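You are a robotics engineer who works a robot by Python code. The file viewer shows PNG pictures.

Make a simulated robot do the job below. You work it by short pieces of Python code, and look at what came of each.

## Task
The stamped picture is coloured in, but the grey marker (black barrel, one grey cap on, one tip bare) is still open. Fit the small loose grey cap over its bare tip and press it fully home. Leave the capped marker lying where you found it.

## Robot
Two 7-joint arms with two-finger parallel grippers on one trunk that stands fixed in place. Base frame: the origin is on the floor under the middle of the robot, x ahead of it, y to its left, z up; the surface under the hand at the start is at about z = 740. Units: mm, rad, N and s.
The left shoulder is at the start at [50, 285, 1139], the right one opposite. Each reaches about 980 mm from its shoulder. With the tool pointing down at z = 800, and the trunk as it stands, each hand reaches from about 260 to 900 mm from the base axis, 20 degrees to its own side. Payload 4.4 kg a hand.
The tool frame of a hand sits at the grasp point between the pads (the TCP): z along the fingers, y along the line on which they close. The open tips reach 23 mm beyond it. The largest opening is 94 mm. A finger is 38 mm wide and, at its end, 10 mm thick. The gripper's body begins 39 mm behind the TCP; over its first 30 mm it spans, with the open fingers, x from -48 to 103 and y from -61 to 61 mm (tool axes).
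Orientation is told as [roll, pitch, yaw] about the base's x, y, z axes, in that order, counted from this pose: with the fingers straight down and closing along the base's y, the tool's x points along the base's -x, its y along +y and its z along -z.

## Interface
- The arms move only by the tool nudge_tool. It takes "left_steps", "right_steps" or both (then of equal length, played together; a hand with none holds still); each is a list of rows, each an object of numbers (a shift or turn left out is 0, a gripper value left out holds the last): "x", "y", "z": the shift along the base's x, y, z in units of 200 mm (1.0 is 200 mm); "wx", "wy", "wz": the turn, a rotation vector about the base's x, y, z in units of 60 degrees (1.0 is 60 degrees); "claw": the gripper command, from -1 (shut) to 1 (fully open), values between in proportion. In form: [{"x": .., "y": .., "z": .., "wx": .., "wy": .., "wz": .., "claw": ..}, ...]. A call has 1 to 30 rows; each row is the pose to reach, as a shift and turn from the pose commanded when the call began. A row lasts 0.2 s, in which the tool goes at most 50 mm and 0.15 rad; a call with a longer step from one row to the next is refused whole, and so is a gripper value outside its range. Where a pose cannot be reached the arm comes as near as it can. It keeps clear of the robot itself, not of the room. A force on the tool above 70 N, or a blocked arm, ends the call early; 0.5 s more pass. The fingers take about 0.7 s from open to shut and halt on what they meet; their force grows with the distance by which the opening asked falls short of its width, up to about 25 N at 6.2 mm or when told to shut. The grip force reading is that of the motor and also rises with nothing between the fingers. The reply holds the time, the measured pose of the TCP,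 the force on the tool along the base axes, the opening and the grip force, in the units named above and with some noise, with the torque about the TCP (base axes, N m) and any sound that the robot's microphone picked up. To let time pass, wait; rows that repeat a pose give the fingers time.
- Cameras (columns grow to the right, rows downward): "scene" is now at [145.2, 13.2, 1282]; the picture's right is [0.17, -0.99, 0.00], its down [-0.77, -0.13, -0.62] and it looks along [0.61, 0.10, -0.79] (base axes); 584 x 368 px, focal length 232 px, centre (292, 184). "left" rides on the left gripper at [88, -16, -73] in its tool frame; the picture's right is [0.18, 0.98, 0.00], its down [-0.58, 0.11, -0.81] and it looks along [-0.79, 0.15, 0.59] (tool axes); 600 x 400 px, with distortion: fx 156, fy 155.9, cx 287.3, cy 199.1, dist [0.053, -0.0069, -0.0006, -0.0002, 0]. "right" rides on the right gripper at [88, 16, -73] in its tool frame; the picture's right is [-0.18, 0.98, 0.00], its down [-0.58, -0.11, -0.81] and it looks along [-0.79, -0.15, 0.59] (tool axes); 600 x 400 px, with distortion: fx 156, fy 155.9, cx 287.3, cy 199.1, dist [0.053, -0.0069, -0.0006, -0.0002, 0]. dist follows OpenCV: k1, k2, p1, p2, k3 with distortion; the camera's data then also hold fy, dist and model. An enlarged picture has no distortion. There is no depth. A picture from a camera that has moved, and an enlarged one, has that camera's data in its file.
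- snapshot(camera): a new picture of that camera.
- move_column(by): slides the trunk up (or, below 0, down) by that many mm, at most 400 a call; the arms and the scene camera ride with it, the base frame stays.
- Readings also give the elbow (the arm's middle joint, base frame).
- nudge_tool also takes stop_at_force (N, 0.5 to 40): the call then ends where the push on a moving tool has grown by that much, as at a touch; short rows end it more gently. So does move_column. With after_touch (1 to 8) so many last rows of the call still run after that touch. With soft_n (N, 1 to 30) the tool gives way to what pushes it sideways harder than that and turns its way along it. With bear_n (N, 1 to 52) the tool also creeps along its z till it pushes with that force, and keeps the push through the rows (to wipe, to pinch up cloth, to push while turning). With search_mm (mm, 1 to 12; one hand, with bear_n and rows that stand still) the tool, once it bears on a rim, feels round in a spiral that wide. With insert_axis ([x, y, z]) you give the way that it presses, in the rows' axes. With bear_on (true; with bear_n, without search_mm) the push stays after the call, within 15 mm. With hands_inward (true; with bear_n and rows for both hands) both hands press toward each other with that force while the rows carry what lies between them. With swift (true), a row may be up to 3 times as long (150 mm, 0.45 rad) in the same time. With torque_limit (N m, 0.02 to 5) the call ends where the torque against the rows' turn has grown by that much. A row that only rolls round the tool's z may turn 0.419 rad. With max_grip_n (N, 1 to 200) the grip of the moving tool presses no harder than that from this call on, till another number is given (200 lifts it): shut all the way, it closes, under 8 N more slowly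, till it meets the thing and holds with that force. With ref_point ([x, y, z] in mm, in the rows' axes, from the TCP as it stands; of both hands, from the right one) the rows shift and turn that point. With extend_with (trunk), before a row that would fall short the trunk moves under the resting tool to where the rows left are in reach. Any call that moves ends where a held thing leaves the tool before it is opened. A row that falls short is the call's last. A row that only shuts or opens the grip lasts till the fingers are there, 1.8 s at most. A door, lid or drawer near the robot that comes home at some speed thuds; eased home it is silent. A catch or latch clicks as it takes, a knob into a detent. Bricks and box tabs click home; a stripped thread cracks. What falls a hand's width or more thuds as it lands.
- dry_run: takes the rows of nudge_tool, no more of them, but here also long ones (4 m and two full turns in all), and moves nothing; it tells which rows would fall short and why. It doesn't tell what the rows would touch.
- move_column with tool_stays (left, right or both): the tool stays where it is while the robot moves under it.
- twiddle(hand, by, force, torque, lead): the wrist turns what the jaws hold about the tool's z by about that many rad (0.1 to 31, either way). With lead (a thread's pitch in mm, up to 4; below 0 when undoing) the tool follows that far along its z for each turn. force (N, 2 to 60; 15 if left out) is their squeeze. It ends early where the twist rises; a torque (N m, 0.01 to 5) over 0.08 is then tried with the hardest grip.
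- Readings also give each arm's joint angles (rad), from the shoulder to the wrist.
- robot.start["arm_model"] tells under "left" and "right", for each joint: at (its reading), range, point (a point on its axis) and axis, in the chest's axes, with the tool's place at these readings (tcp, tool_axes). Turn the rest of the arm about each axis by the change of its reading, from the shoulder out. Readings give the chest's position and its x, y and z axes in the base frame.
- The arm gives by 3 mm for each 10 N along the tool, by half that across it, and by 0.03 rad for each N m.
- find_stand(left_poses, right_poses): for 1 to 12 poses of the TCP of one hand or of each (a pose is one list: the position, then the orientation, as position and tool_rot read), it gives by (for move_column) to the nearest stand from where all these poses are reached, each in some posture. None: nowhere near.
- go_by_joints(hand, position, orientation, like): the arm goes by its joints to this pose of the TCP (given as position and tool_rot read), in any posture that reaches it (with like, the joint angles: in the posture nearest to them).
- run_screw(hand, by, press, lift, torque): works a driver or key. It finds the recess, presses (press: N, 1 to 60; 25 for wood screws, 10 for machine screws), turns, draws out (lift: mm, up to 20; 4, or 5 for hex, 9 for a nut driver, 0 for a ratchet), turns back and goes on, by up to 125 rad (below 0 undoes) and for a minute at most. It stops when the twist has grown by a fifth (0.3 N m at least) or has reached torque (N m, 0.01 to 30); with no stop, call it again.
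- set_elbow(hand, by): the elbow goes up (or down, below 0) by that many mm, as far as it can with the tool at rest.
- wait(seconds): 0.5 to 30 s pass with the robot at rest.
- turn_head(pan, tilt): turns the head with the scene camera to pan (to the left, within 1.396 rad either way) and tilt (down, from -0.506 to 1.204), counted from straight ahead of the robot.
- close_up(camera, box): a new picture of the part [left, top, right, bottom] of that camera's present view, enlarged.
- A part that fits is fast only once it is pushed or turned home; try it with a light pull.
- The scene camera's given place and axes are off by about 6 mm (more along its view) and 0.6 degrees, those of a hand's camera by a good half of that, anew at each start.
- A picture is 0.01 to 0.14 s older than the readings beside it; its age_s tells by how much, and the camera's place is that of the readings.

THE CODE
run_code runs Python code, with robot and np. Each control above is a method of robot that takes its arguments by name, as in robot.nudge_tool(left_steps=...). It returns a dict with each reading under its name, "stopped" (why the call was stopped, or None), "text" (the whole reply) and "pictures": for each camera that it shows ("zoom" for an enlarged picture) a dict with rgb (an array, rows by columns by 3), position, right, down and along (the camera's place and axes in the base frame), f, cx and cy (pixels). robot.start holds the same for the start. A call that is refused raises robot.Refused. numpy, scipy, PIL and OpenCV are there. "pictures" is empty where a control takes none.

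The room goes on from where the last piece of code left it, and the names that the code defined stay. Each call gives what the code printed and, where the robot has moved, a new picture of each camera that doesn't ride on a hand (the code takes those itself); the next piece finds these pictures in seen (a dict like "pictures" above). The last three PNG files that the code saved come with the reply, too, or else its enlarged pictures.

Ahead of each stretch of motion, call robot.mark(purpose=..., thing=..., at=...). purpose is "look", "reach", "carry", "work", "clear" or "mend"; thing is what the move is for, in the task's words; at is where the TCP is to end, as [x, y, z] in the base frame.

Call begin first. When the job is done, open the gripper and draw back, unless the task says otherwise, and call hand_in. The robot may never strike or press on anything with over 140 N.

Request:
begin()

```text
The code runs in /workdir/runs/start0.
clock: 0.0
left_position: [550.8, 422.7, 1007.0]
left_tool_rot: [-0.001, 0.0, 0.0]
left_force: [0.0, -0.1, 0.1]
left_wrist_torque: [0.0, -0.01, 0.03]
left_gripper_width: 94.1
left_finger_force: 0.0
left_joint angles: [0.908, 0.986, -0.623, 1.866, 1.319, -2.011, 0.654]
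left_elbow: [250.5, 628.0, 1002.2]
right_position: [576.0, -90.3, 998.1]
right_tool_rot: [0.0, 0.0, 0.0]
right_force: [-0.3, 0.6, 0.4]
right_wrist_torque: [-0.01, 0.0, 0.0]
right_gripper_width: 93.9
right_finger_force: 0.1
right_joint angles: [1.175, 0.37, -1.011, 1.733, 1.237, -2.011, 1.183]
right_elbow: [423.1, -420.7, 994.3]
trunk travel left (down, up): [-218.0, 345.0]
chest position: [-0.2, 0.9, 1138.1]
chest axes: [[1.0, -0.0002, 0.0], [0.0002, 1.0, 0.0], [0.0, 0.0, 1.0]]
head pan, tilt: [0.169, 0.904]
at 0 s; pictures: scene
```

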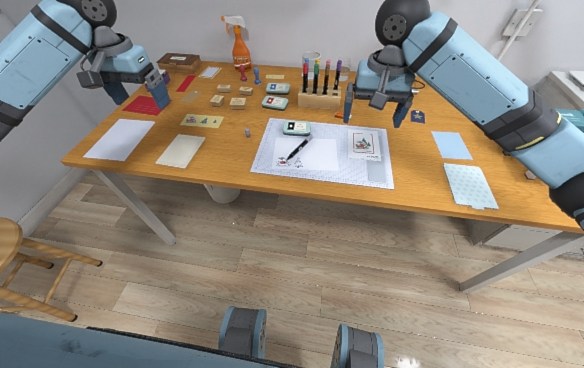

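```python
from PIL import Image
print(robot.start.keys())
s=robot.start['pictures']['scene']
print({k:v for k,v in s.items() if k!='rgb'})
print(robot.start['arm_model'])
a=robot.close_up(camera='scene',box=[230,105,330,180])
b=robot.close_up(camera='scene',box=[270,125,330,175])
c=robot.close_up(camera='scene',box=[225,115,275,150])
for p in (a,b,c):
    z=p['pictures']['zoom']; print({k:v for k,v in z.items() if k!='rgb'}, z['rgb'].shape)
```

```text
dict_keys(['stopped', 'text', 'clock', 'left_position', 'left_tool_rot', 'left_force', 'left_wrist_torque', 'left_gripper_width', 'left_finger_force', 'left_joint angles', 'left_elbow', 'right_position', 'right_tool_rot', 'right_force', 'right_wrist_torque', 'right_gripper_width', 'right_finger_force', 'right_joint angles', 'right_elbow', 'trunk travel left (down, up)', 'chest position', 'chest axes', 'head pan, tilt', 'pictures', 'arm_model'])
{'position': array([ 145.2,   13.2, 1282. ]), 'right': array([ 0.1678, -0.9858,  0.    ]), 'down': array([-0.7746, -0.1318, -0.6186]), 'along': array([ 0.6098,  0.1038, -0.7857]), 'f': 232.3, 'cx': 292.0, 'cy': 184.0, 'age_s': 0.107}
{'left': {'at': [0.90757, 0.98663, -0.62221, 1.86663, 1.31912, -2.0101, 0.6538], 'range': [[-1.15192, 2.96706], [-0.40143, 2.56563], [-2.56563, 2.56563], [0.03491, 2.51327], [-2.86234, 2.86234], [-2.00713, 2.00713], [-3.00197, 3.00197]], 'point': [[50.0, 209.4, 0.0], [50.0, 285.0, 0.0], [104.8, 390.1, -42.8], [250.2, 628.9, -135.8], [355.6, 572.5, -85.9], [551.0, 422.7, 29.8], [551.0, 422.7, -25.2]], 'axis': [[0.0, -1.0, 0.0], [0.6156, 0.0, 0.788], [-0.4347, -0.8341, 0.3395], [0.1753, -0.4482, -0.8766], [-0.7183, 0.5506, -0.4252], [-0.6084, -0.7936, 0.0], [0.0001, -0.0001, 1.0]], 'slides': [False, False, False, False, False, False, False], 'tcp': [551.0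, 422.7, -132.2], 'tool_axes': [[-1.0, 0.0002, 0.0001], [0.0002, 1.0, 0.0001], [-0.0001, 0.0001, -1.0]]}, 'right': {'at': [1.17426, 0.36984, -1.01055, 1.73311, 1.23796, -2.0101, 1.18264], 'range': [[-1.15192, 2.96706], [-0.40143, 2.56563], [-2.56563, 2.56563], [0.03491, 2.51327], [-2.86234, 2.86234], [-2.00713, 2.00713], [-3.00197, 3.00197]], 'point': [[50.0, -209.4, 0.0], [50.0, -285.0, 0.0], [158.4, -330.6, -45.4], [421.0, -421.0, -143.8], [483.3, -318.4, -95.3], [576.4, -90.5, 20.4], [576.5, -90.5, -34.6]], 'axis': [[0.0, -1.0, 0.0], [-0.3862, 0.0, -0.9224], [0.86, -0.3615, -0.3601], [0.15, -0.4954, 0.8556], [0.3423, 0.8379, 0.4251], [0.9256, -0.3784, 0.0006], [0.0005, -0.0003, -1.0]], 'slides': [False, False, False, False, False, False, False], 'tcp': [576.5, -90.5, -141.6], 'tool_axes': [[-1.0, 0.0, -0.0005], [0.0, 1.0, -0.0003], [0.0005, -0.0003, -1.0]]}}
{'position': array([ 145.2,   13.2, 1282. ]), 'right': array([ 0.1678, -0.9858,  0.    ]), 'down': array([-0.7746, -0.1318, -0.6186]), 'along': array([ 0.6098,  0.1038, -0.7857]), 'f': 1139.6, 'cx': 350.9, 'cy': 387.6, 'age_s': 0.107} (368, 584, 3)
{'position': array([ 145.2,   13.2, 1282. ]), 'right': array([ 0.1678, -0.9858,  0.    ]), 'down': array([-0.7746, -0.1318, -0.6186]), 'along': array([ 0.6098,  0.1038, -0.7857]), 'f': 1709.5, 'cx': 233.1, 'cy': 434.2, 'age_s': 0.107} (368, 584, 3)
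{'position': array([ 145.2,   13.2, 1282. ]), 'right': array([ 0.1678, -0.9858,  0.    ]), 'down': array([-0.7746, -0.1318, -0.6186]), 'along': array([ 0.6098,  0.1038, -0.7857]), 'f': 2442.1, 'cx': 733.6, 'cy': 725.5, 'age_s': 0.107} (368, 584, 3)
at 0 s; pictures: 002_zoom.png, 003_zoom.png, 004_zoom.png
```

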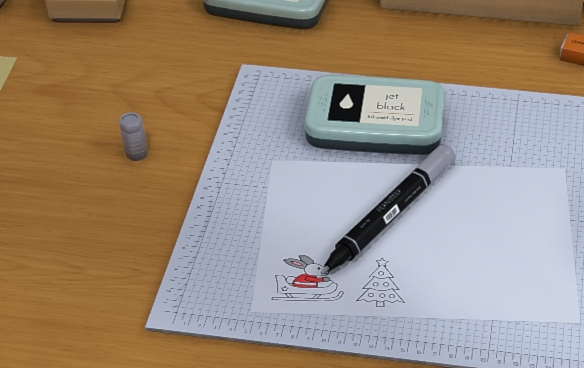

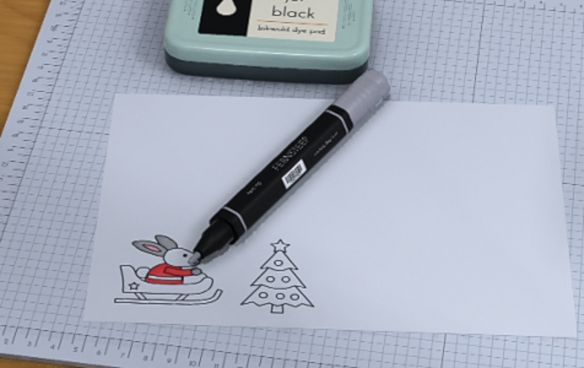

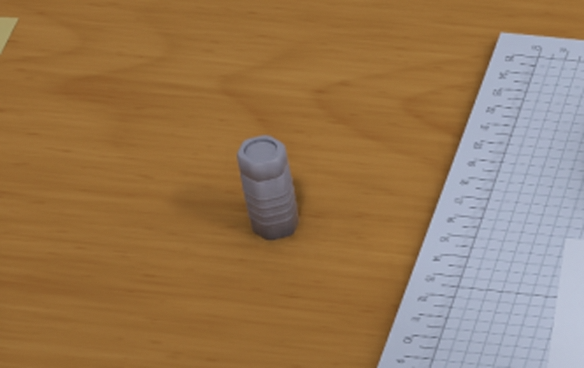

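```python
import cv2
def ray(p,u,v):
    if 'dist' in p and p['dist'] is not None:
        K=np.array([[p['f'],0,p['cx']],[0,p.get('fy',p['f']),p['cy']],[0,0,1.]])
        x,y=cv2.undistortPointsIter(np.array([[[u,v]]],float),K,np.array(p['dist'],float),None,None,(3,100,1e-9))[0,0]
    else:
        x=(u-p['cx'])/p['f'];y=(v-p['cy'])/p['f']
    d=np.array(p['right'])*x+np.array(p['down'])*y+np.array(p['along'])
    return d/np.linalg.norm(d)
def onz(p,u,v,z):
    d=ray(p,u,v);o=np.array(p['position']);return o+d*(z-o[2])/d[2]
def proj(p,X):
    d=np.array(X,float)-p['position']; 
    x=d@p['right']/(d@p['along']);y=d@p['down']/(d@p['along'])
    if 'dist' in p and p['dist'] is not None:
        k1,k2,p1,p2,k3=p['dist'];r2=x*x+y*y;q=1+k1*r2+k2*r2*r2+k3*r2**3
        x,y=x*q+2*p1*x*y+p2*(r2+2*x*x),y*q+p1*(r2+2*y*y)+2*p2*x*y
    return np.array([p['cx']+p['f']*x,p['cy']+p.get('fy',p['f'])*y])
def save(p,name,k=1):
    im=Image.fromarray(p['rgb'])
    if k!=1: im=im.resize((int(im.width*k),int(im.height*k)),Image.LANCZOS)
    im.save(name)
zb=b['pictures']['zoom'];zc=c['pictures']['zoom']
print('tip',onz(zb,195,259,750),'end',onz(zb,379,80,750))
print('cap base',onz(zc,276,225,740))
for z in (765,770,775,780): print(z,onz(zc,261,150,z))
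d=robot.close_up(camera='scene',box=[238,124,258,141]); zd=d['pictures']['zoom']
save(zd,'a.png',1.5)
l=robot.snapshot(camera='left')['pictures']['left'];r=robot.snapshot(camera='right')['pictures']['right']
print({k:v for k,v in l.items() if k!='rgb'})
save(l,'l.png',1.5);save(r,'r.png',1.5)
```

```text
tip [650.05419432 115.78327385 750.        ] end [780.02344231  51.20588672 750.        ]
cap base [751.51518479 272.74246622 740.        ]
765 [759.1052831  276.28297796 765.        ]
770 [753.16809468 273.73865515 770.        ]
775 [747.23090625 271.19433235 775.        ]
780 [741.29371783 268.65000955 780.        ]
{'position': array([ 462.3,  406.7, 1079.1]), 'right': array([-0.1841,  0.9829,  0.0022]), 'down': array([0.5819, 0.1072, 0.8062]), 'along': array([ 0.7921,  0.1497, -0.5918]), 'f': 156.0, 'cx': 287.3, 'cy': 199.1, 'fy': 155.9, 'dist': array([ 0.053 , -0.0069, -0.0006, -0.0002,  0.    ]), 'model': 'radial', 'age_s': 0.104}
at 0 s; pictures: a.png, l.png, r.png
```

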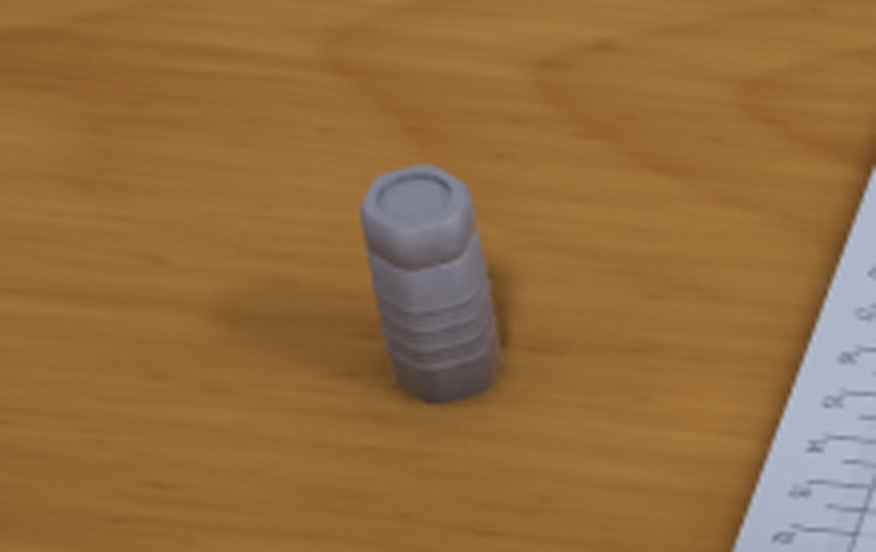

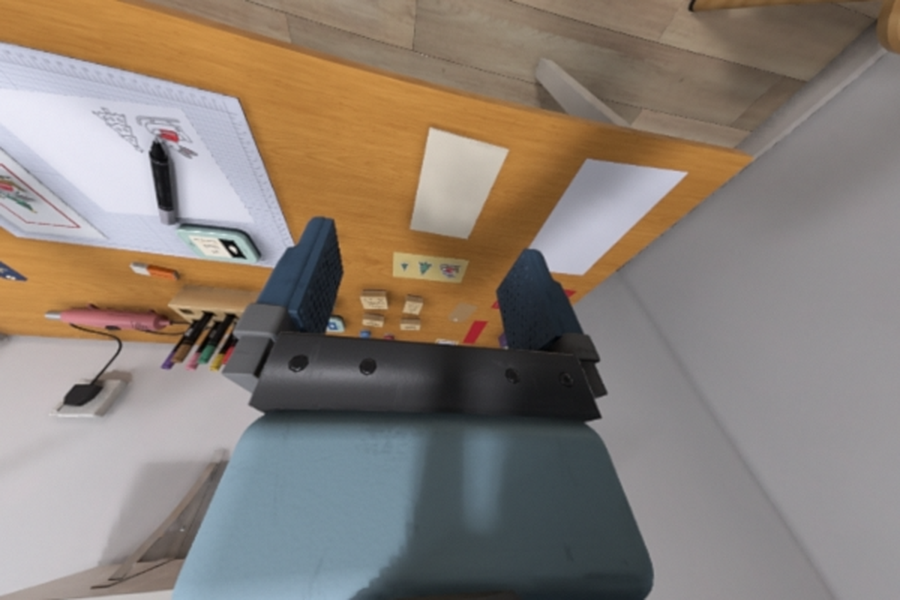

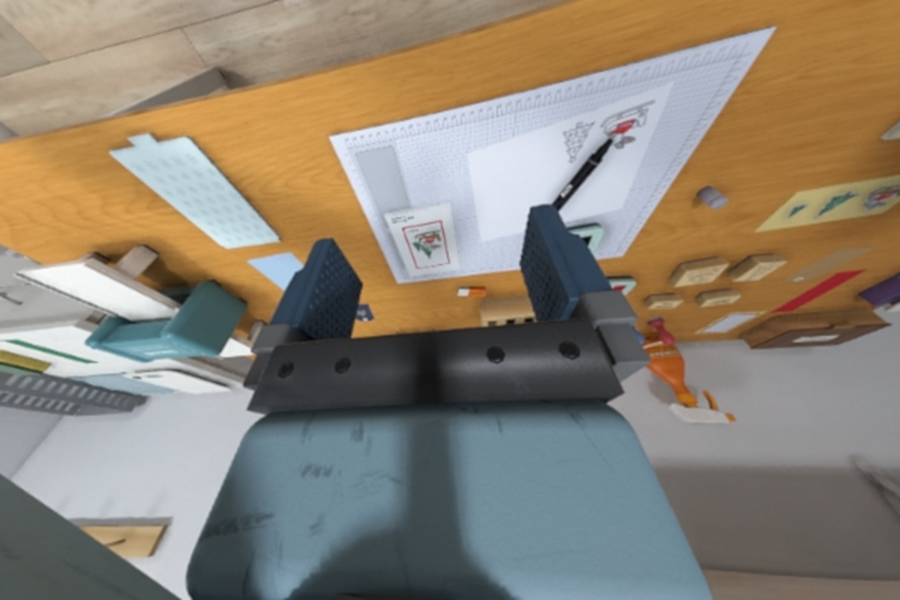

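```python
def zoom(cam,box,name=None,k=1.5):
    z=robot.close_up(camera=cam,box=[float(x) for x in box])['pictures']['zoom']
    if name: save(z,name,k)
    return z
zl1=zoom('left',[60,85,160,155],'a.png')
zr1=zoom('right',[455,118,495,145],'b.png')
zs1=zoom('scene',[282,146,304,163],'c.png')
for z in (zl1,zr1,zs1): print({k:v for k,v in z.items() if k!='rgb'}, z['rgb'].shape)
```

```text
{'position': array([ 462.3,  406.7, 1079.1]), 'right': array([-0.1841,  0.9829,  0.0022]), 'down': array([0.5819, 0.1072, 0.8062]), 'along': array([ 0.7921,  0.1497, -0.5918]), 'f': 910.5, 'cx': 1269.1, 'cy': 633.6, 'age_s': 0.104} (396, 600, 3)
{'position': array([ 487.5,  -73. , 1068.6]), 'right': array([ 0.1835,  0.9831, -0.0012]), 'down': array([ 0.582 , -0.1076,  0.806 ]), 'along': array([ 0.7923, -0.1485, -0.5919]), 'f': 2364.5, 'cx': -2376.0, 'cy': 1161.5, 'age_s': 0.089} (396, 600, 3)
{'position': array([ 145.2,   13.2, 1282. ]), 'right': array([ 0.1678, -0.9858,  0.    ]), 'down': array([-0.7746, -0.1318, -0.6186]), 'along': array([ 0.6098,  0.1038, -0.7857]), 'f': 3716.2, 'cx': 276.0, 'cy': 656.0, 'age_s': 0.107} (368, 584, 3)
at 0 s; pictures: a.png, b.png, c.png
```

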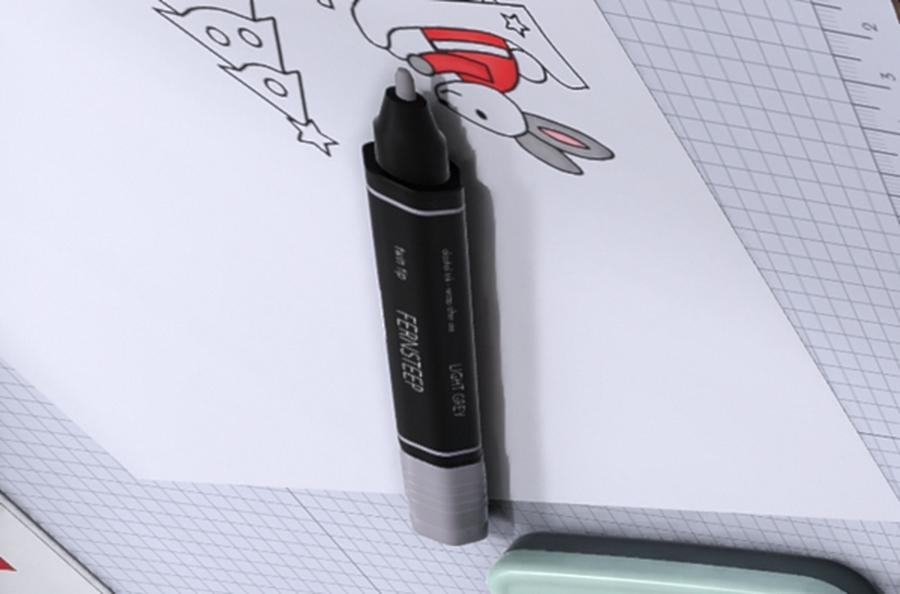

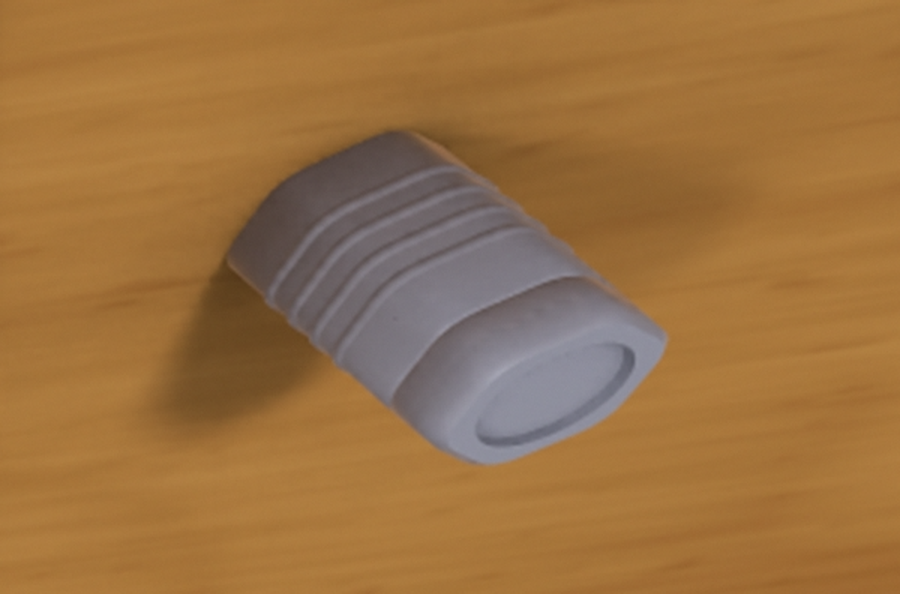

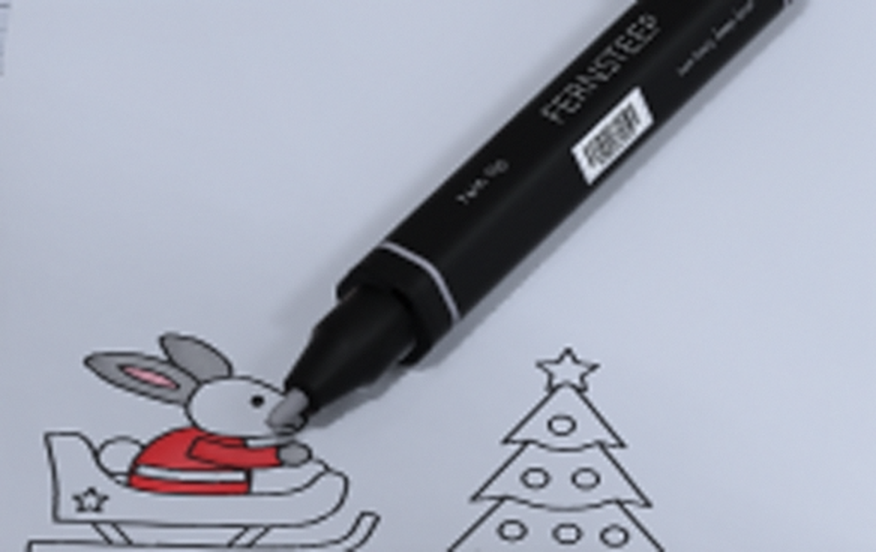

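```python
zr2=zoom('right',[300,40,460,170],'a.png',2)
zl2=zoom('left',[10,40,190,180],'b.png',2)
zs2=zoom('scene',[245,110,345,180],'c.png',2)
R0=robot.start
```

```text
at 0 s; pictures: a.png, b.png, c.png
```

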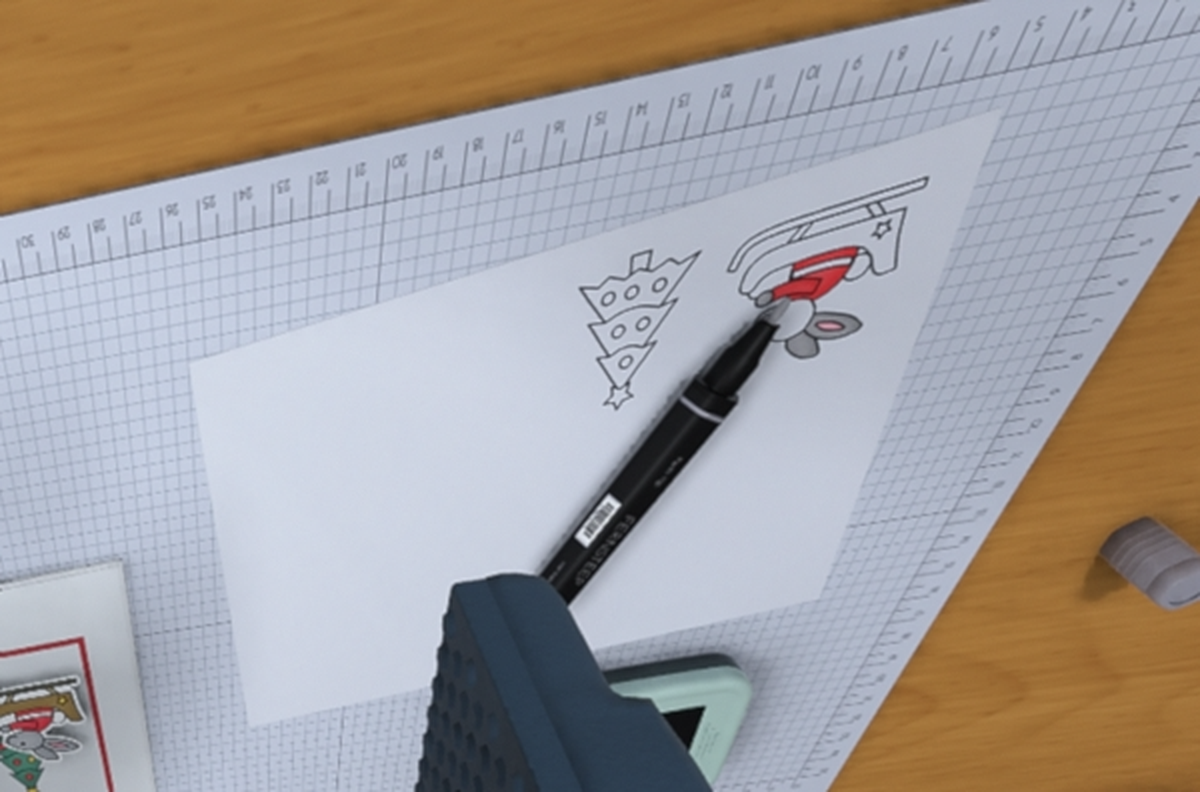

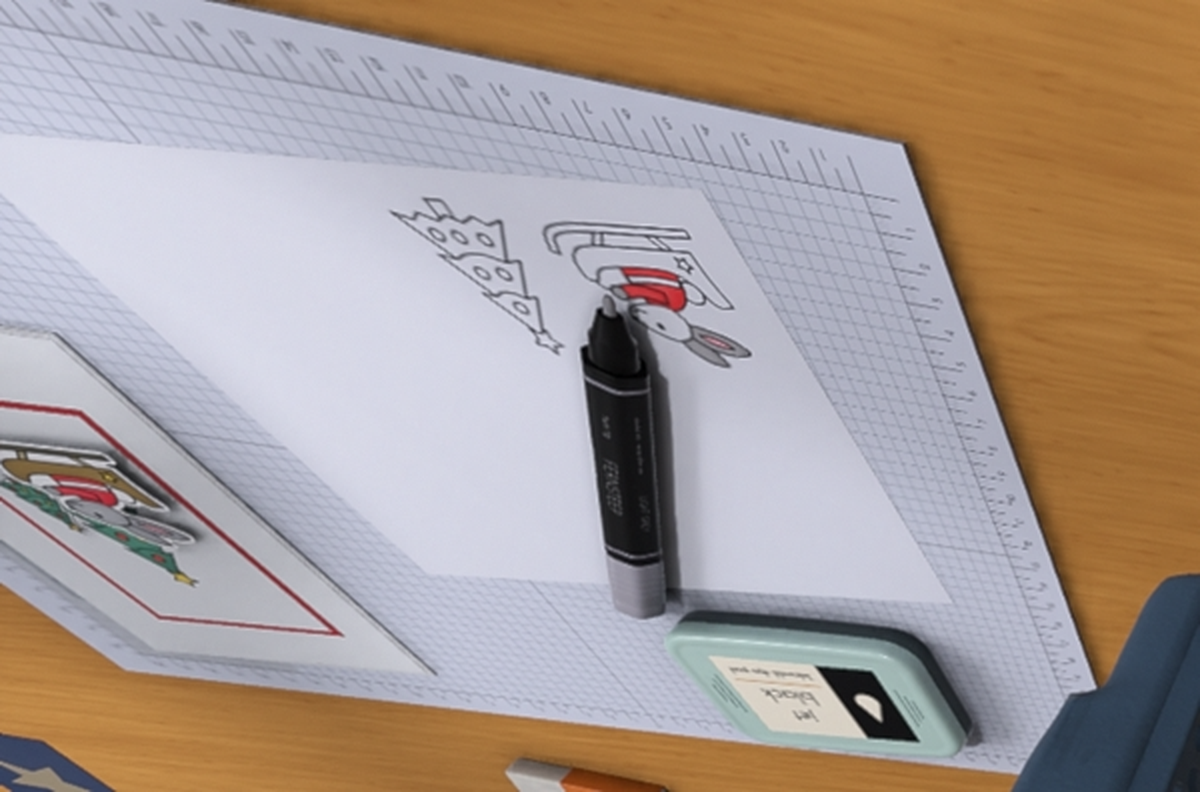

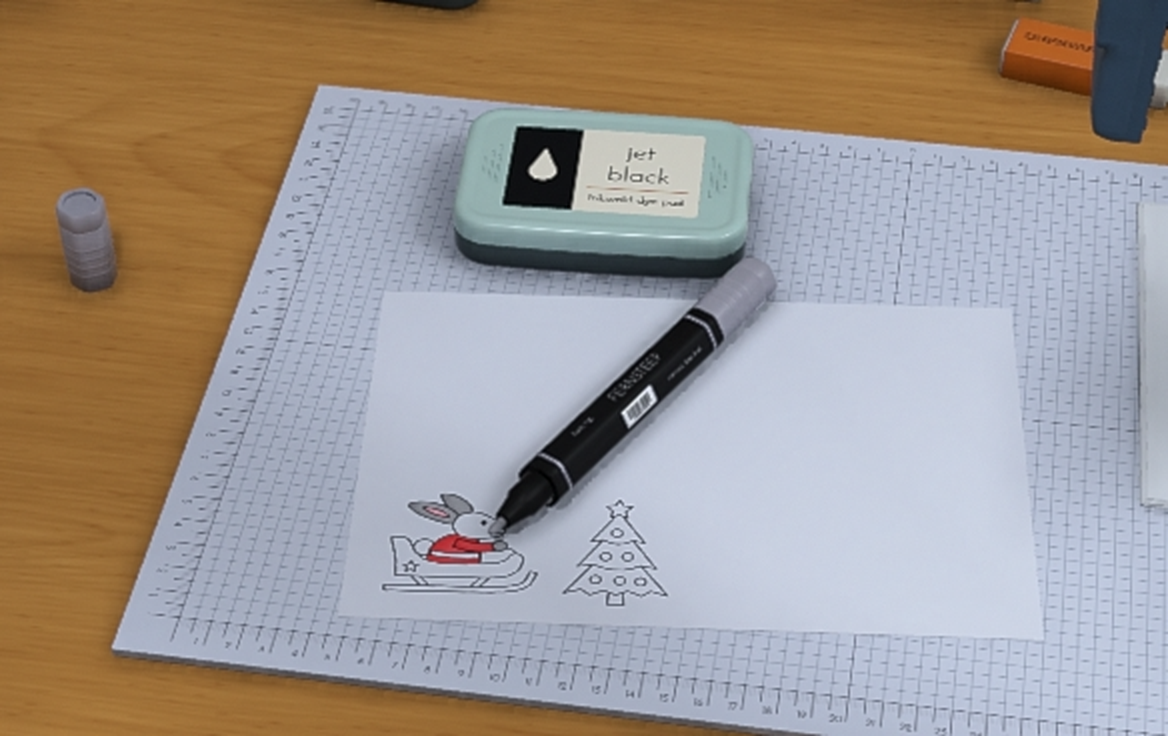

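```python
zr3=zoom('right',[160,110,440,280],'a.png',2)
zs3=zoom('scene',[325,40,435,135],'b.png',2)
zs4=zoom('scene',[75,30,185,120],'c.png',2)
```

```text
at 0 s; pictures: a.png, b.png, c.png
```

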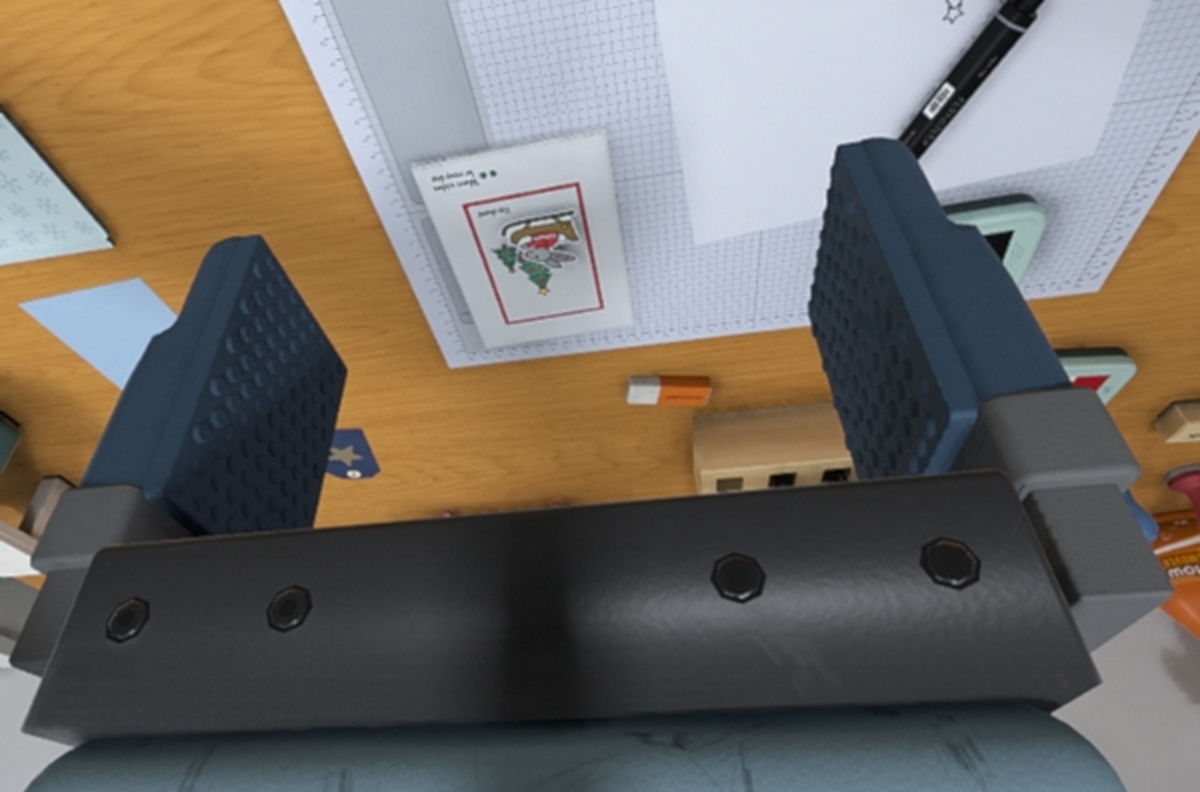

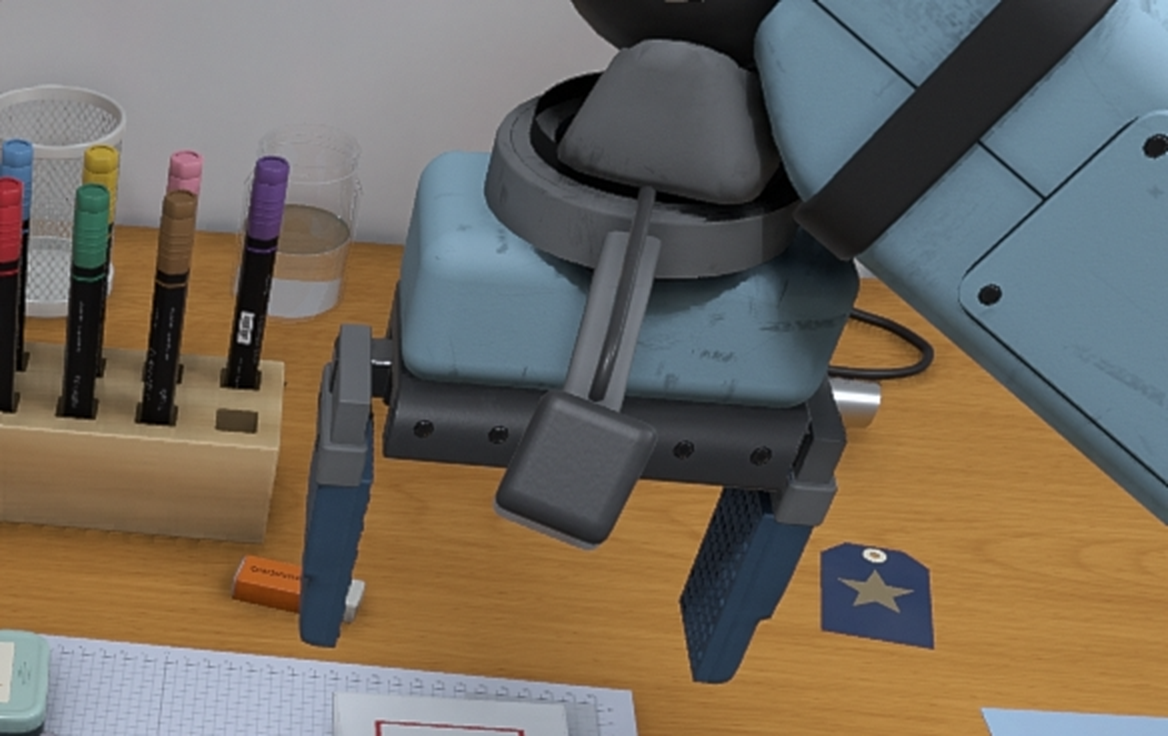

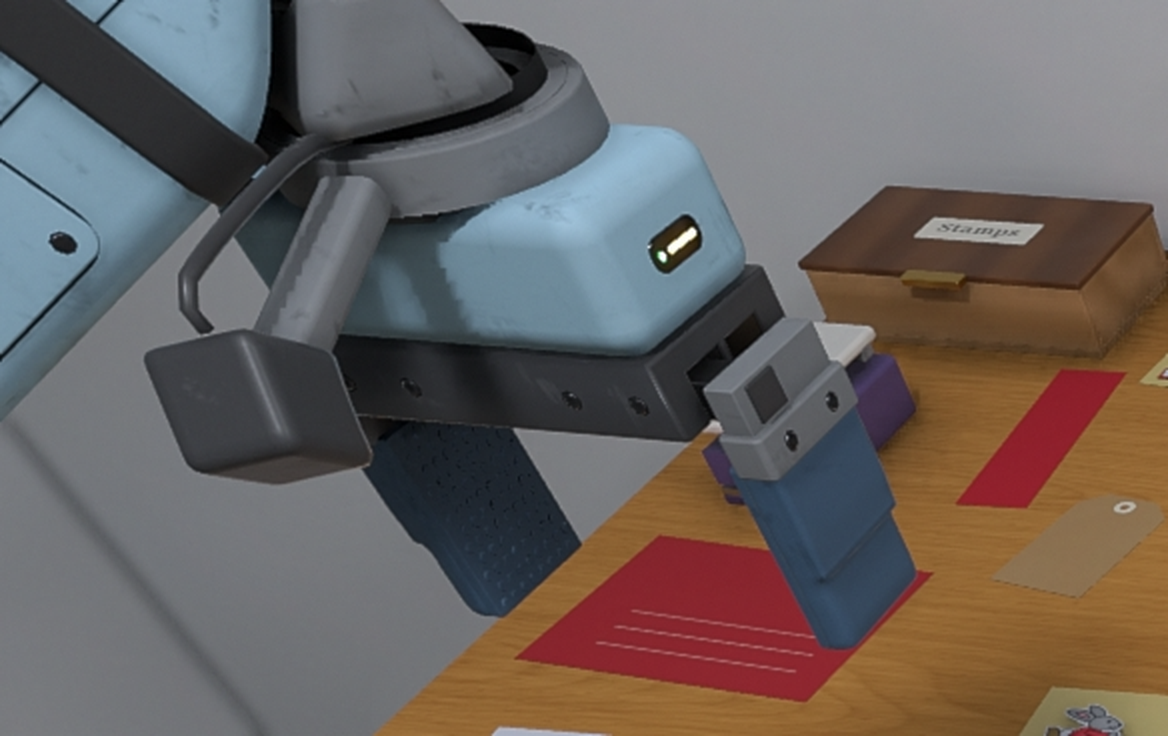

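```python
from scipy.spatial.transform import Rotation as Rot
from scipy.optimize import least_squares
B0=np.diag([-1.,1,-1])
def toolR(rpy): return Rot.from_euler('xyz',rpy).as_matrix()@B0
def rpy_of(R): return Rot.from_matrix(R@B0.T).as_euler('xyz')
def corr(p,e):
    # e: 3 shift (camera axes), 3 rotvec (camera axes)
    C=np.array([p['right'],p['down'],p['along']]).T
    q=dict(p); q['position']=np.array(p['position'])+C@e[:3]
    C2=C@Rot.from_rotvec(e[3:]).as_matrix()
    q['right'],q['down'],q['along']=C2.T
    return q
obs=[]
def add(cam,p,k,d):
    for n,(u,v) in d.items(): obs.append((cam,p,n,u/k,v/k))
add('s',zs2,2,dict(P1=(339,614),P2=(1043,640),P3=(1011,309),P4=(385,292),T=(620,510),S=(411,566),N=(493,535),M1=(111,649),C=(617,533),K=(80,200)))
add('r',zr2,2,dict(P1=(1001,111),P2=(190,362),P3=(250,727),P4=(819,598),T=(618,396),S=(882,229),N=(787,299),C=(626,362)))
add('l',zl2,2,dict(P1=(699,189),P3=(427,573),P4=(950,603),T=(547,341),S=(684,265),N=(607,295),M1=(903,144),C=(521,308)))
add('r',zr1,1.5,dict(K=(556,394)))
add('r',zr3,2,dict(f1=(261,236),f2=(346,372),f3=(837,147),f4=(810,315),s1=(127,620),s2=(289,608),s3=(738,577),s4=(950,563)))
add('s',zs3,2,dict(f1=(694,680),f2=(680,601),f3=(336,645),s1=(761,455),s2=(684,449),s3=(498,434),s4=(423,428)))
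Rr=toolR(R0['right_tool_rot']);Pr=np.array(R0['right_position'])
for n,X in dict(f1=(19,-47,23),f2=(-19,-47,23),f3=(19,47,23),f4=(-19,47,23)).items():
    print(n,proj(zr3,Pr+Rr@np.array(X))*2,proj(zs3,Pr+Rr@np.array(X))*2)
def tri(L):
    A=np.zeros((3,3));bb=np.zeros(3)
    for p,u,v in L:
        d=ray(p,u,v);M=np.eye(3)-np.outer(d,d);A+=M;bb+=M@p['position']
    return np.linalg.solve(A,bb)
names=sorted({o[2] for o in obs if sum(q[2]==o[2] for q in obs)>1})
X0={n:tri([(o[1],o[3],o[4]) for o in obs if o[2]==n]) for n in names}
for n in names: print(n,X0[n].round(1))
print('cam in tool',Rr.T@(zr3['position']-Pr))
```

```text
f1 [257.05051962 250.83267418] [723.1866389  702.97526254]
f2 [347.63497563 385.45042944] [708.07944632 616.13313896]
f3 [823.0872035  163.38295571] [363.89662672 665.41825128]
f4 [797.7502151  331.15181587] [365.41771031 581.94695748]
C [654.4  78.6 746.2]
K [749.9 272.  770.9]
M1 [586.5 218.7 746.5]
N [641.2 114.6 753.1]
P1 [608.1 154.5 746.5]
P2 [621.9 -50.5 759.2]
P3 [776.5 -34.3 745.7]
P4 [752.6 171.2 745.6]
S [631.1 137.7 745.9]
T [664.6  79.2 745.7]
f1 [ 540.8 -122.4  993.5]
f2 [ 561.1 -117.8 1001.9]
f3 [558.1 -38.1 975.8]
s1 [ 539.2 -117.2 1051.6]
s2 [ 537.2 -100.5 1052.4]
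s3 [ 578.4  -64.5 1032.1]
s4 [ 564.   -44.  1039.1]
cam in tool [ 88.5  17.3 -70.5]
at 0 s; pictures: none, as the robot has not moved
```

```python
zl3=zoom('left',[140,110,420,280],'a.png',2)
zl4=zoom('left',[175,135,245,215],'b.png',2)
zr4=zoom('right',[335,128,405,215],'c.png',2)
for i in range(4):
    q=robot.snapshot(camera='right'); print(q.keys() if i==0 else '', q['pictures']['right']['position'], q.get('right_position'))
```

```text
dict_keys(['stopped', 'text', 'taken', 'pictures']) [ 487.5  -73.  1068.6] None
 [ 487.5  -73.  1068.6] None
 [ 487.5  -73.  1068.6] None
 [ 487.5  -73.  1068.6] None
at 0 s; pictures: a.png, b.png, c.png
```

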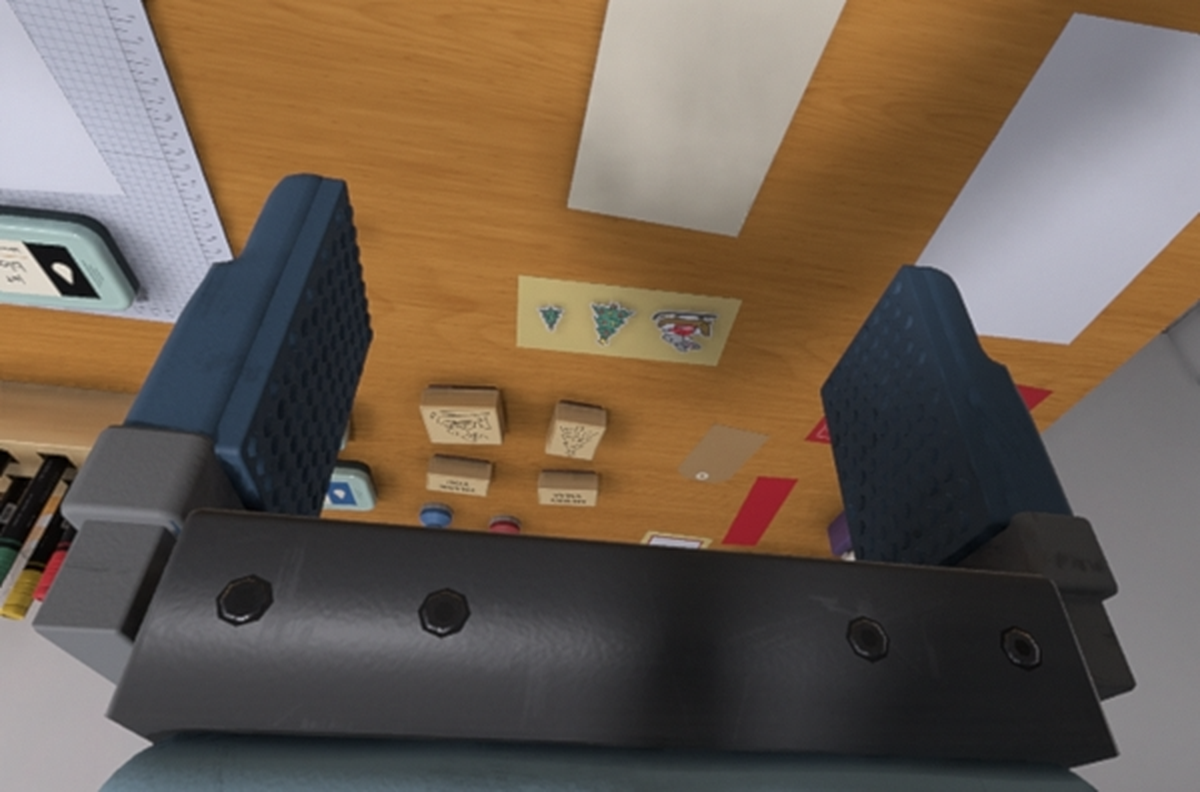

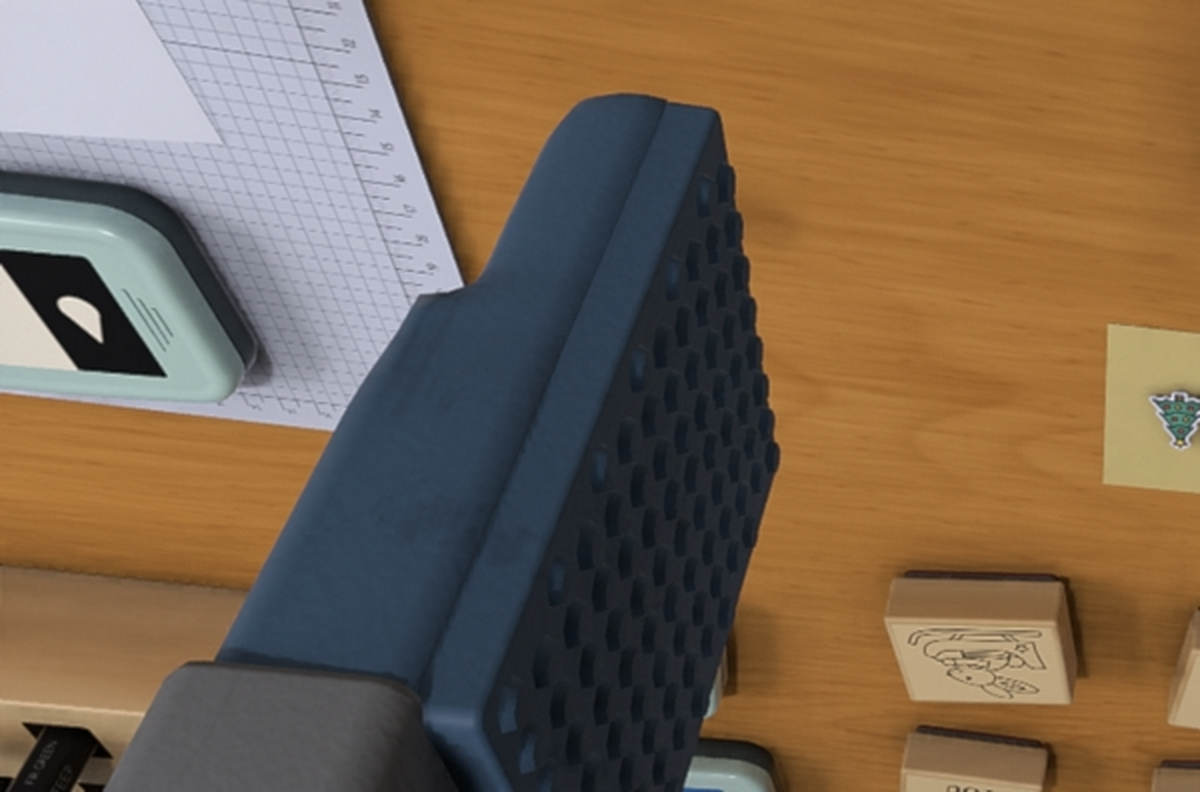

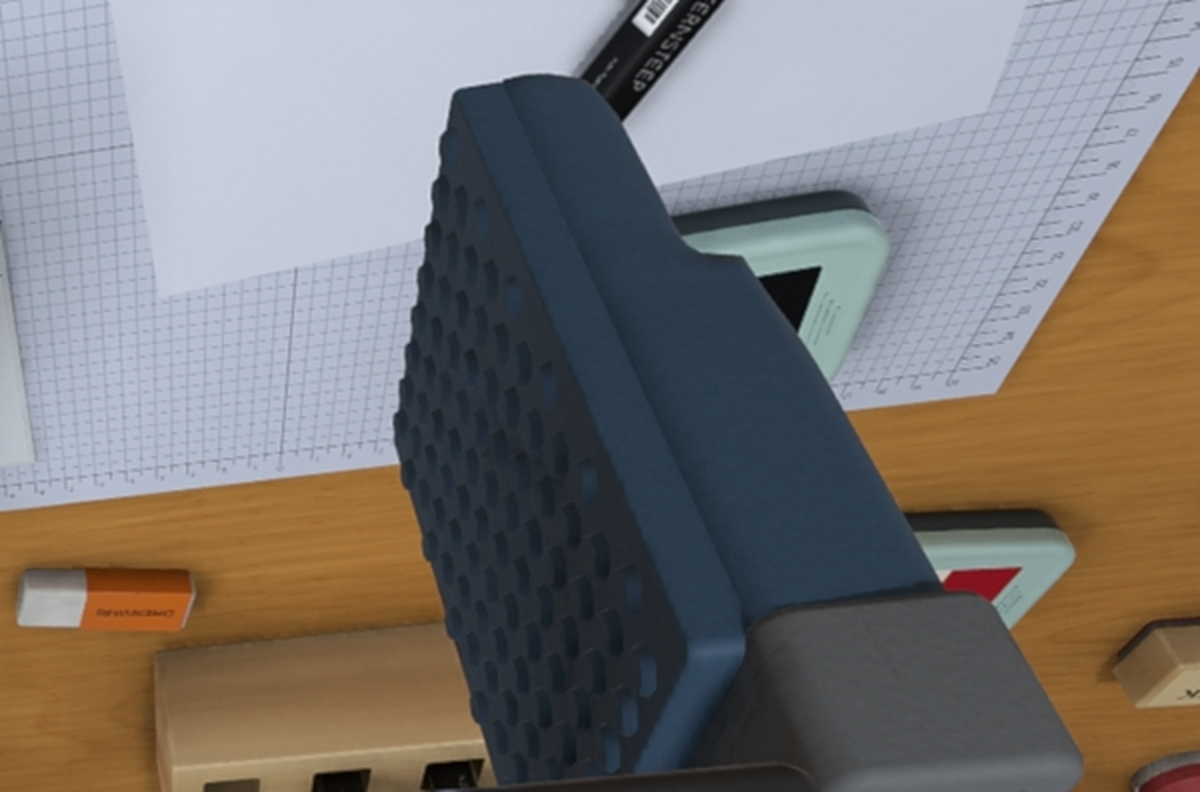

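```python
obs=[o for o in obs if o[2][0] not in 'fs']
Rl=toolR(R0['left_tool_rot']);Pl=np.array(R0['left_position'])
gobs=[]
def gadd(cam,hand,p,k,d):
    for n,(u,v) in d.items(): gobs.append((cam,hand,p,n,u/k,v/k))
gadd('r','r',zr3,2,dict(f1=(261,236),f2=(346,372),f3=(837,147),f4=(810,315),s1=(127,620),s2=(289,608),s3=(738,577),s4=(950,563)))
gadd('s','r',zs3,2,dict(f1=(694,680),f2=(680,601),f3=(336,645),s1=(761,455),s2=(684,449),s3=(498,434),s4=(423,428)))
gadd('l','l',zl3,2,dict(f1=(345,181),f2=(371,340),f3=(903,266),f4=(821,392),s1=(244,599),s2=(444,612),s3=(868,638),s4=(1021,648)))
gadd('s','l',zs4,2,dict(f1=(503,616),f2=(581,545),s1=(347,383),s2=(410,387),s3=(572,400),s4=(638,406)))
pn=['P1','P2','P3','P4','T','S','C','M1'];fn=['N','K']
def unpack(x):
    E={c:x[6*i:6*i+6] for i,c in enumerate('slr')}
    zp=x[18];X={n:np.r_[x[19+2*i:21+2*i],zp] for i,n in enumerate(pn)}
    j=19+2*len(pn)
    for i,n in enumerate(fn): X[n]=x[j+3*i:j+3*i+3]
    j+=3*len(fn)
    g=x[j:j+7];dP={'l':x[j+7:j+10],'r':x[j+10:j+13]}
    return E,X,g,dP
def gp(g,n):
    a,b,c,sx,y1,y2,sz=g
    return np.array(dict(f1=(a,-47-b,c),f2=(-a,-47-b,c),f3=(a,47+b,c),f4=(-a,47+b,c),s1=(sx,-y1,sz),s2=(sx,-y2,sz),s3=(sx,y2,sz),s4=(sx,y1,sz))[n])
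def res(x):
    E,X,g,dP=unpack(x);r=[]
    for cam,p,n,u,v in obs: r+=list((proj(corr(p,E[cam]),X[n])-[u,v])/0.7)
    for cam,h,p,n,u,v in gobs:
        W=(Pl+dP['l']+Rl@gp(g,n)) if h=='l' else (Pr+dP['r']+Rr@gp(g,n))
        r+=list((proj(corr(p,E[cam]),W)-[u,v])/(1.5 if n[0]=='f' else 0.7))
    r+=list(E['s']/[4,4,7,.007,.007,.007])+list(E['l']/[2.2,2.2,3.5,.004,.004,.004])+list(E['r']/[2.2,2.2,3.5,.004,.004,.004])
    r+=[(g[0]-18.5)/1.5,(g[1]-.6)/.5,(g[2]-22.5)/.7]+list(dP['l']/.7)+list(dP['r']/.7)
    return np.array(r)
x0=np.r_[np.zeros(18),745,np.concatenate([X0[n][:2] for n in pn]),X0['N'],X0['K'],18.5,.6,22.5,25,45,25,-45,np.zeros(6)]
sol=least_squares(res,x0,x_scale='jac');E,X,g,dP=unpack(sol.x)
cov=np.linalg.inv(sol.jac.T@sol.jac);sd=np.sqrt(np.diag(cov))
print(sol.cost,len(sol.fun),np.abs(sol.fun).max());print({k:v.round(4) for k,v in E.items()});print({k:v.round(1) for k,v in X.items()});print(g.round(1),dP, sd[18:21])
```

```text
38857.9793598459 139 150.69181715981733
{'s': array([ 1.058727e+02, -6.083500e+00,  7.500090e+01,  2.000000e-03,
       -1.678000e-01, -5.610000e-02]), 'l': array([ 2.9986e+00, -4.1773e+00,  6.5101e+01,  7.1700e-02,  5.2000e-03,
       -1.4900e-02]), 'r': array([-6.32670e+00, -3.09890e+00,  5.63461e+01,  1.61000e-02,
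        1.08800e-01, -9.00000e-04])}
{'P1': array([629.1, 175. , 717.1]), 'P2': array([663.5, -29.1, 717.1]), 'P3': array([795.4,   2.6, 717.1]), 'P4': array([765.4, 201.4, 717.1]), 'T': array([688.1, 102.4, 717.1]), 'S': array([652.5, 159.2, 717.1]), 'C': array([678.6, 101. , 717.1]), 'M1': array([608.2, 234.4, 717.1]), 'N': array([664.5, 136.3, 722.5]), 'K': array([764.1, 310.2, 746.8])}
[  8.9 -23.   18.6  13.6  16.9   9.2 -18.7] {'l': array([ 1.60336975,  3.33796211, -0.76687866]), 'r': array([-5.99484303,  0.04343018,  4.70956084])} [1.21474312 1.03075411 0.65392884]
at 0 s; pictures: none, as the robot has not moved
```

```python
gobs=[o for o in gobs if not (o[0]=='s' and o[1]=='l')]
gadd('s','l',zs4,2,dict(f3=(503,616),f4=(581,545),s3=(410,387),s2=(572,400),s1=(638,406)))
sol=least_squares(res,x0,x_scale='jac');E,X,g,dP=unpack(sol.x)
cov=np.linalg.inv(sol.jac.T@sol.jac);sd=np.sqrt(np.diag(cov))
np.set_printoptions(suppress=True,precision=3,linewidth=150)
print(sol.cost,len(sol.fun),np.abs(sol.fun).max());print({k:v.round(4) for k,v in E.items()});print({k:v.round(1) for k,v in X.items()});print(g.round(1),dP, sd[18:21]);print(sol.fun.round(1))
```

```text
14.583223510628827 137 1.5228177078693264
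{'s': array([ 4.858,  6.091, -8.576,  0.001, -0.003,  0.008]), 'l': array([ 0.443, -2.228, -2.362,  0.001, -0.001, -0.   ]), 'r': array([-0.937,  2.901,  0.482, -0.001,  0.002, -0.002])}
{'P1': array([606.9, 152.6, 744.5]), 'P2': array([629.6, -54.1, 744.5]), 'P3': array([775.7, -37.8, 744.5]), 'P4': array([751.9, 169. , 744.5]), 'T': array([663.5,  76.7, 744.5]), 'S': array([629.9, 135.7, 744.5]), 'C': array([653.4,  76.1, 744.5]), 'M1': array([583.6, 216.8, 744.5]), 'N': array([640.1, 112.5, 751.6]), 'K': array([748.8, 269.4, 772. ])}
[ 18.4   0.7  22.6  25.8  39.3  21.6 -47.9] {'l': array([ 0.287, -0.125,  0.05 ]), 'r': array([-0.07 ,  0.427, -0.101])} [1.287 1.099 0.624]
[ 0.6  1.  -0.2  0.3 -0.1 -0.5  0.4 -0.4  0.  -0.6 -0.1  0.1 -0.9 -0.6 -0.7 -0.6  0.1 -0.1  0.2  1.2 -0.6 -1.1 -0.1  0.2  0.2 -0.2 -0.1 -0.3  0.5
  0.3  0.1  0.2 -0.7 -0.4 -0.   0.1  0.8  1.1 -0.3 -0.   0.6 -0.5 -0.4 -0.3 -0.1 -0.1 -0.1 -0.1 -0.7  0.1  0.2 -0.4  0.1  0.3 -0.4  0.   0.5 -0.5
  0.1 -0.1 -0.3 -0.2  0.4 -0.4 -0.2  0.3 -0.1  0.4  0.1 -0.1 -0.   0.   0.  -1.  -0.2  0.4  0.3  0.3 -0.   0.1  0.2  0.   0.2 -0.   0.2  0.5  0.2
 -0.6  0.2 -0.  -0.1 -0.2  0.1  0.2 -0.3 -0.2  0.   0.1  0.2 -0.2 -0.3 -0.1 -0.2 -0.6  0.4  0.1 -0.5  0.2  0.2 -0.2  1.2  1.5 -1.2  0.1 -0.4  1.2
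  0.2 -1.  -0.7  0.3 -0.3 -0.  -0.4  1.3  0.1 -0.1  0.4 -0.5 -0.1  0.2  0.1  0.4 -0.2  0.1 -0.1  0.6 -0.1]
at 0 s; pictures: none, as the robot has not moved
```

```python
def projN(p,W):
    d=W-p['position'];z=d@p['along'];x=d@p['right']/z;y=d@p['down']/z
    if p.get('dist') is not None:
        k1,k2,p1,p2,k3=p['dist'];r2=x*x+y*y;q=1+k1*r2+k2*r2*r2+k3*r2**3
        x,y=x*q+2*p1*x*y+p2*(r2+2*x*x),y*q+p1*(r2+2*y*y)+2*p2*x*y
    return np.stack([p['cx']+p['f']*x,p['cy']+p.get('fy',p['f'])*y],-1)
def rect(p,z,xr,yr,s):
    xs=np.arange(xr[1],xr[0],-1/s);ys=np.arange(yr[1],yr[0],-1/s)
    W=np.stack(list(np.meshgrid(xs,ys,indexing='ij'))+[np.full((len(xs),len(ys)),z)],-1)
    uv=projN(p,W).astype(np.float32)-0.5
    return cv2.remap(p['rgb'],uv[...,0],uv[...,1],cv2.INTER_CUBIC)
Image.fromarray(rect(corr(zr2,E['r']),744.5,(570,820),(-150,300),3)).save('a.png')
Image.fromarray(rect(corr(zs2,E['s']),752,(600,860),(-20,300),3)).save('b.png')
Image.fromarray(np.hstack([rect(corr(zd,E['s']),772,(729,769),(250,290),15),rect(corr(zr1,E['r']),772,(729,769),(250,290),15)])).save('c.png')
```

```text
at 0 s; pictures: a.png, b.png, c.png
```

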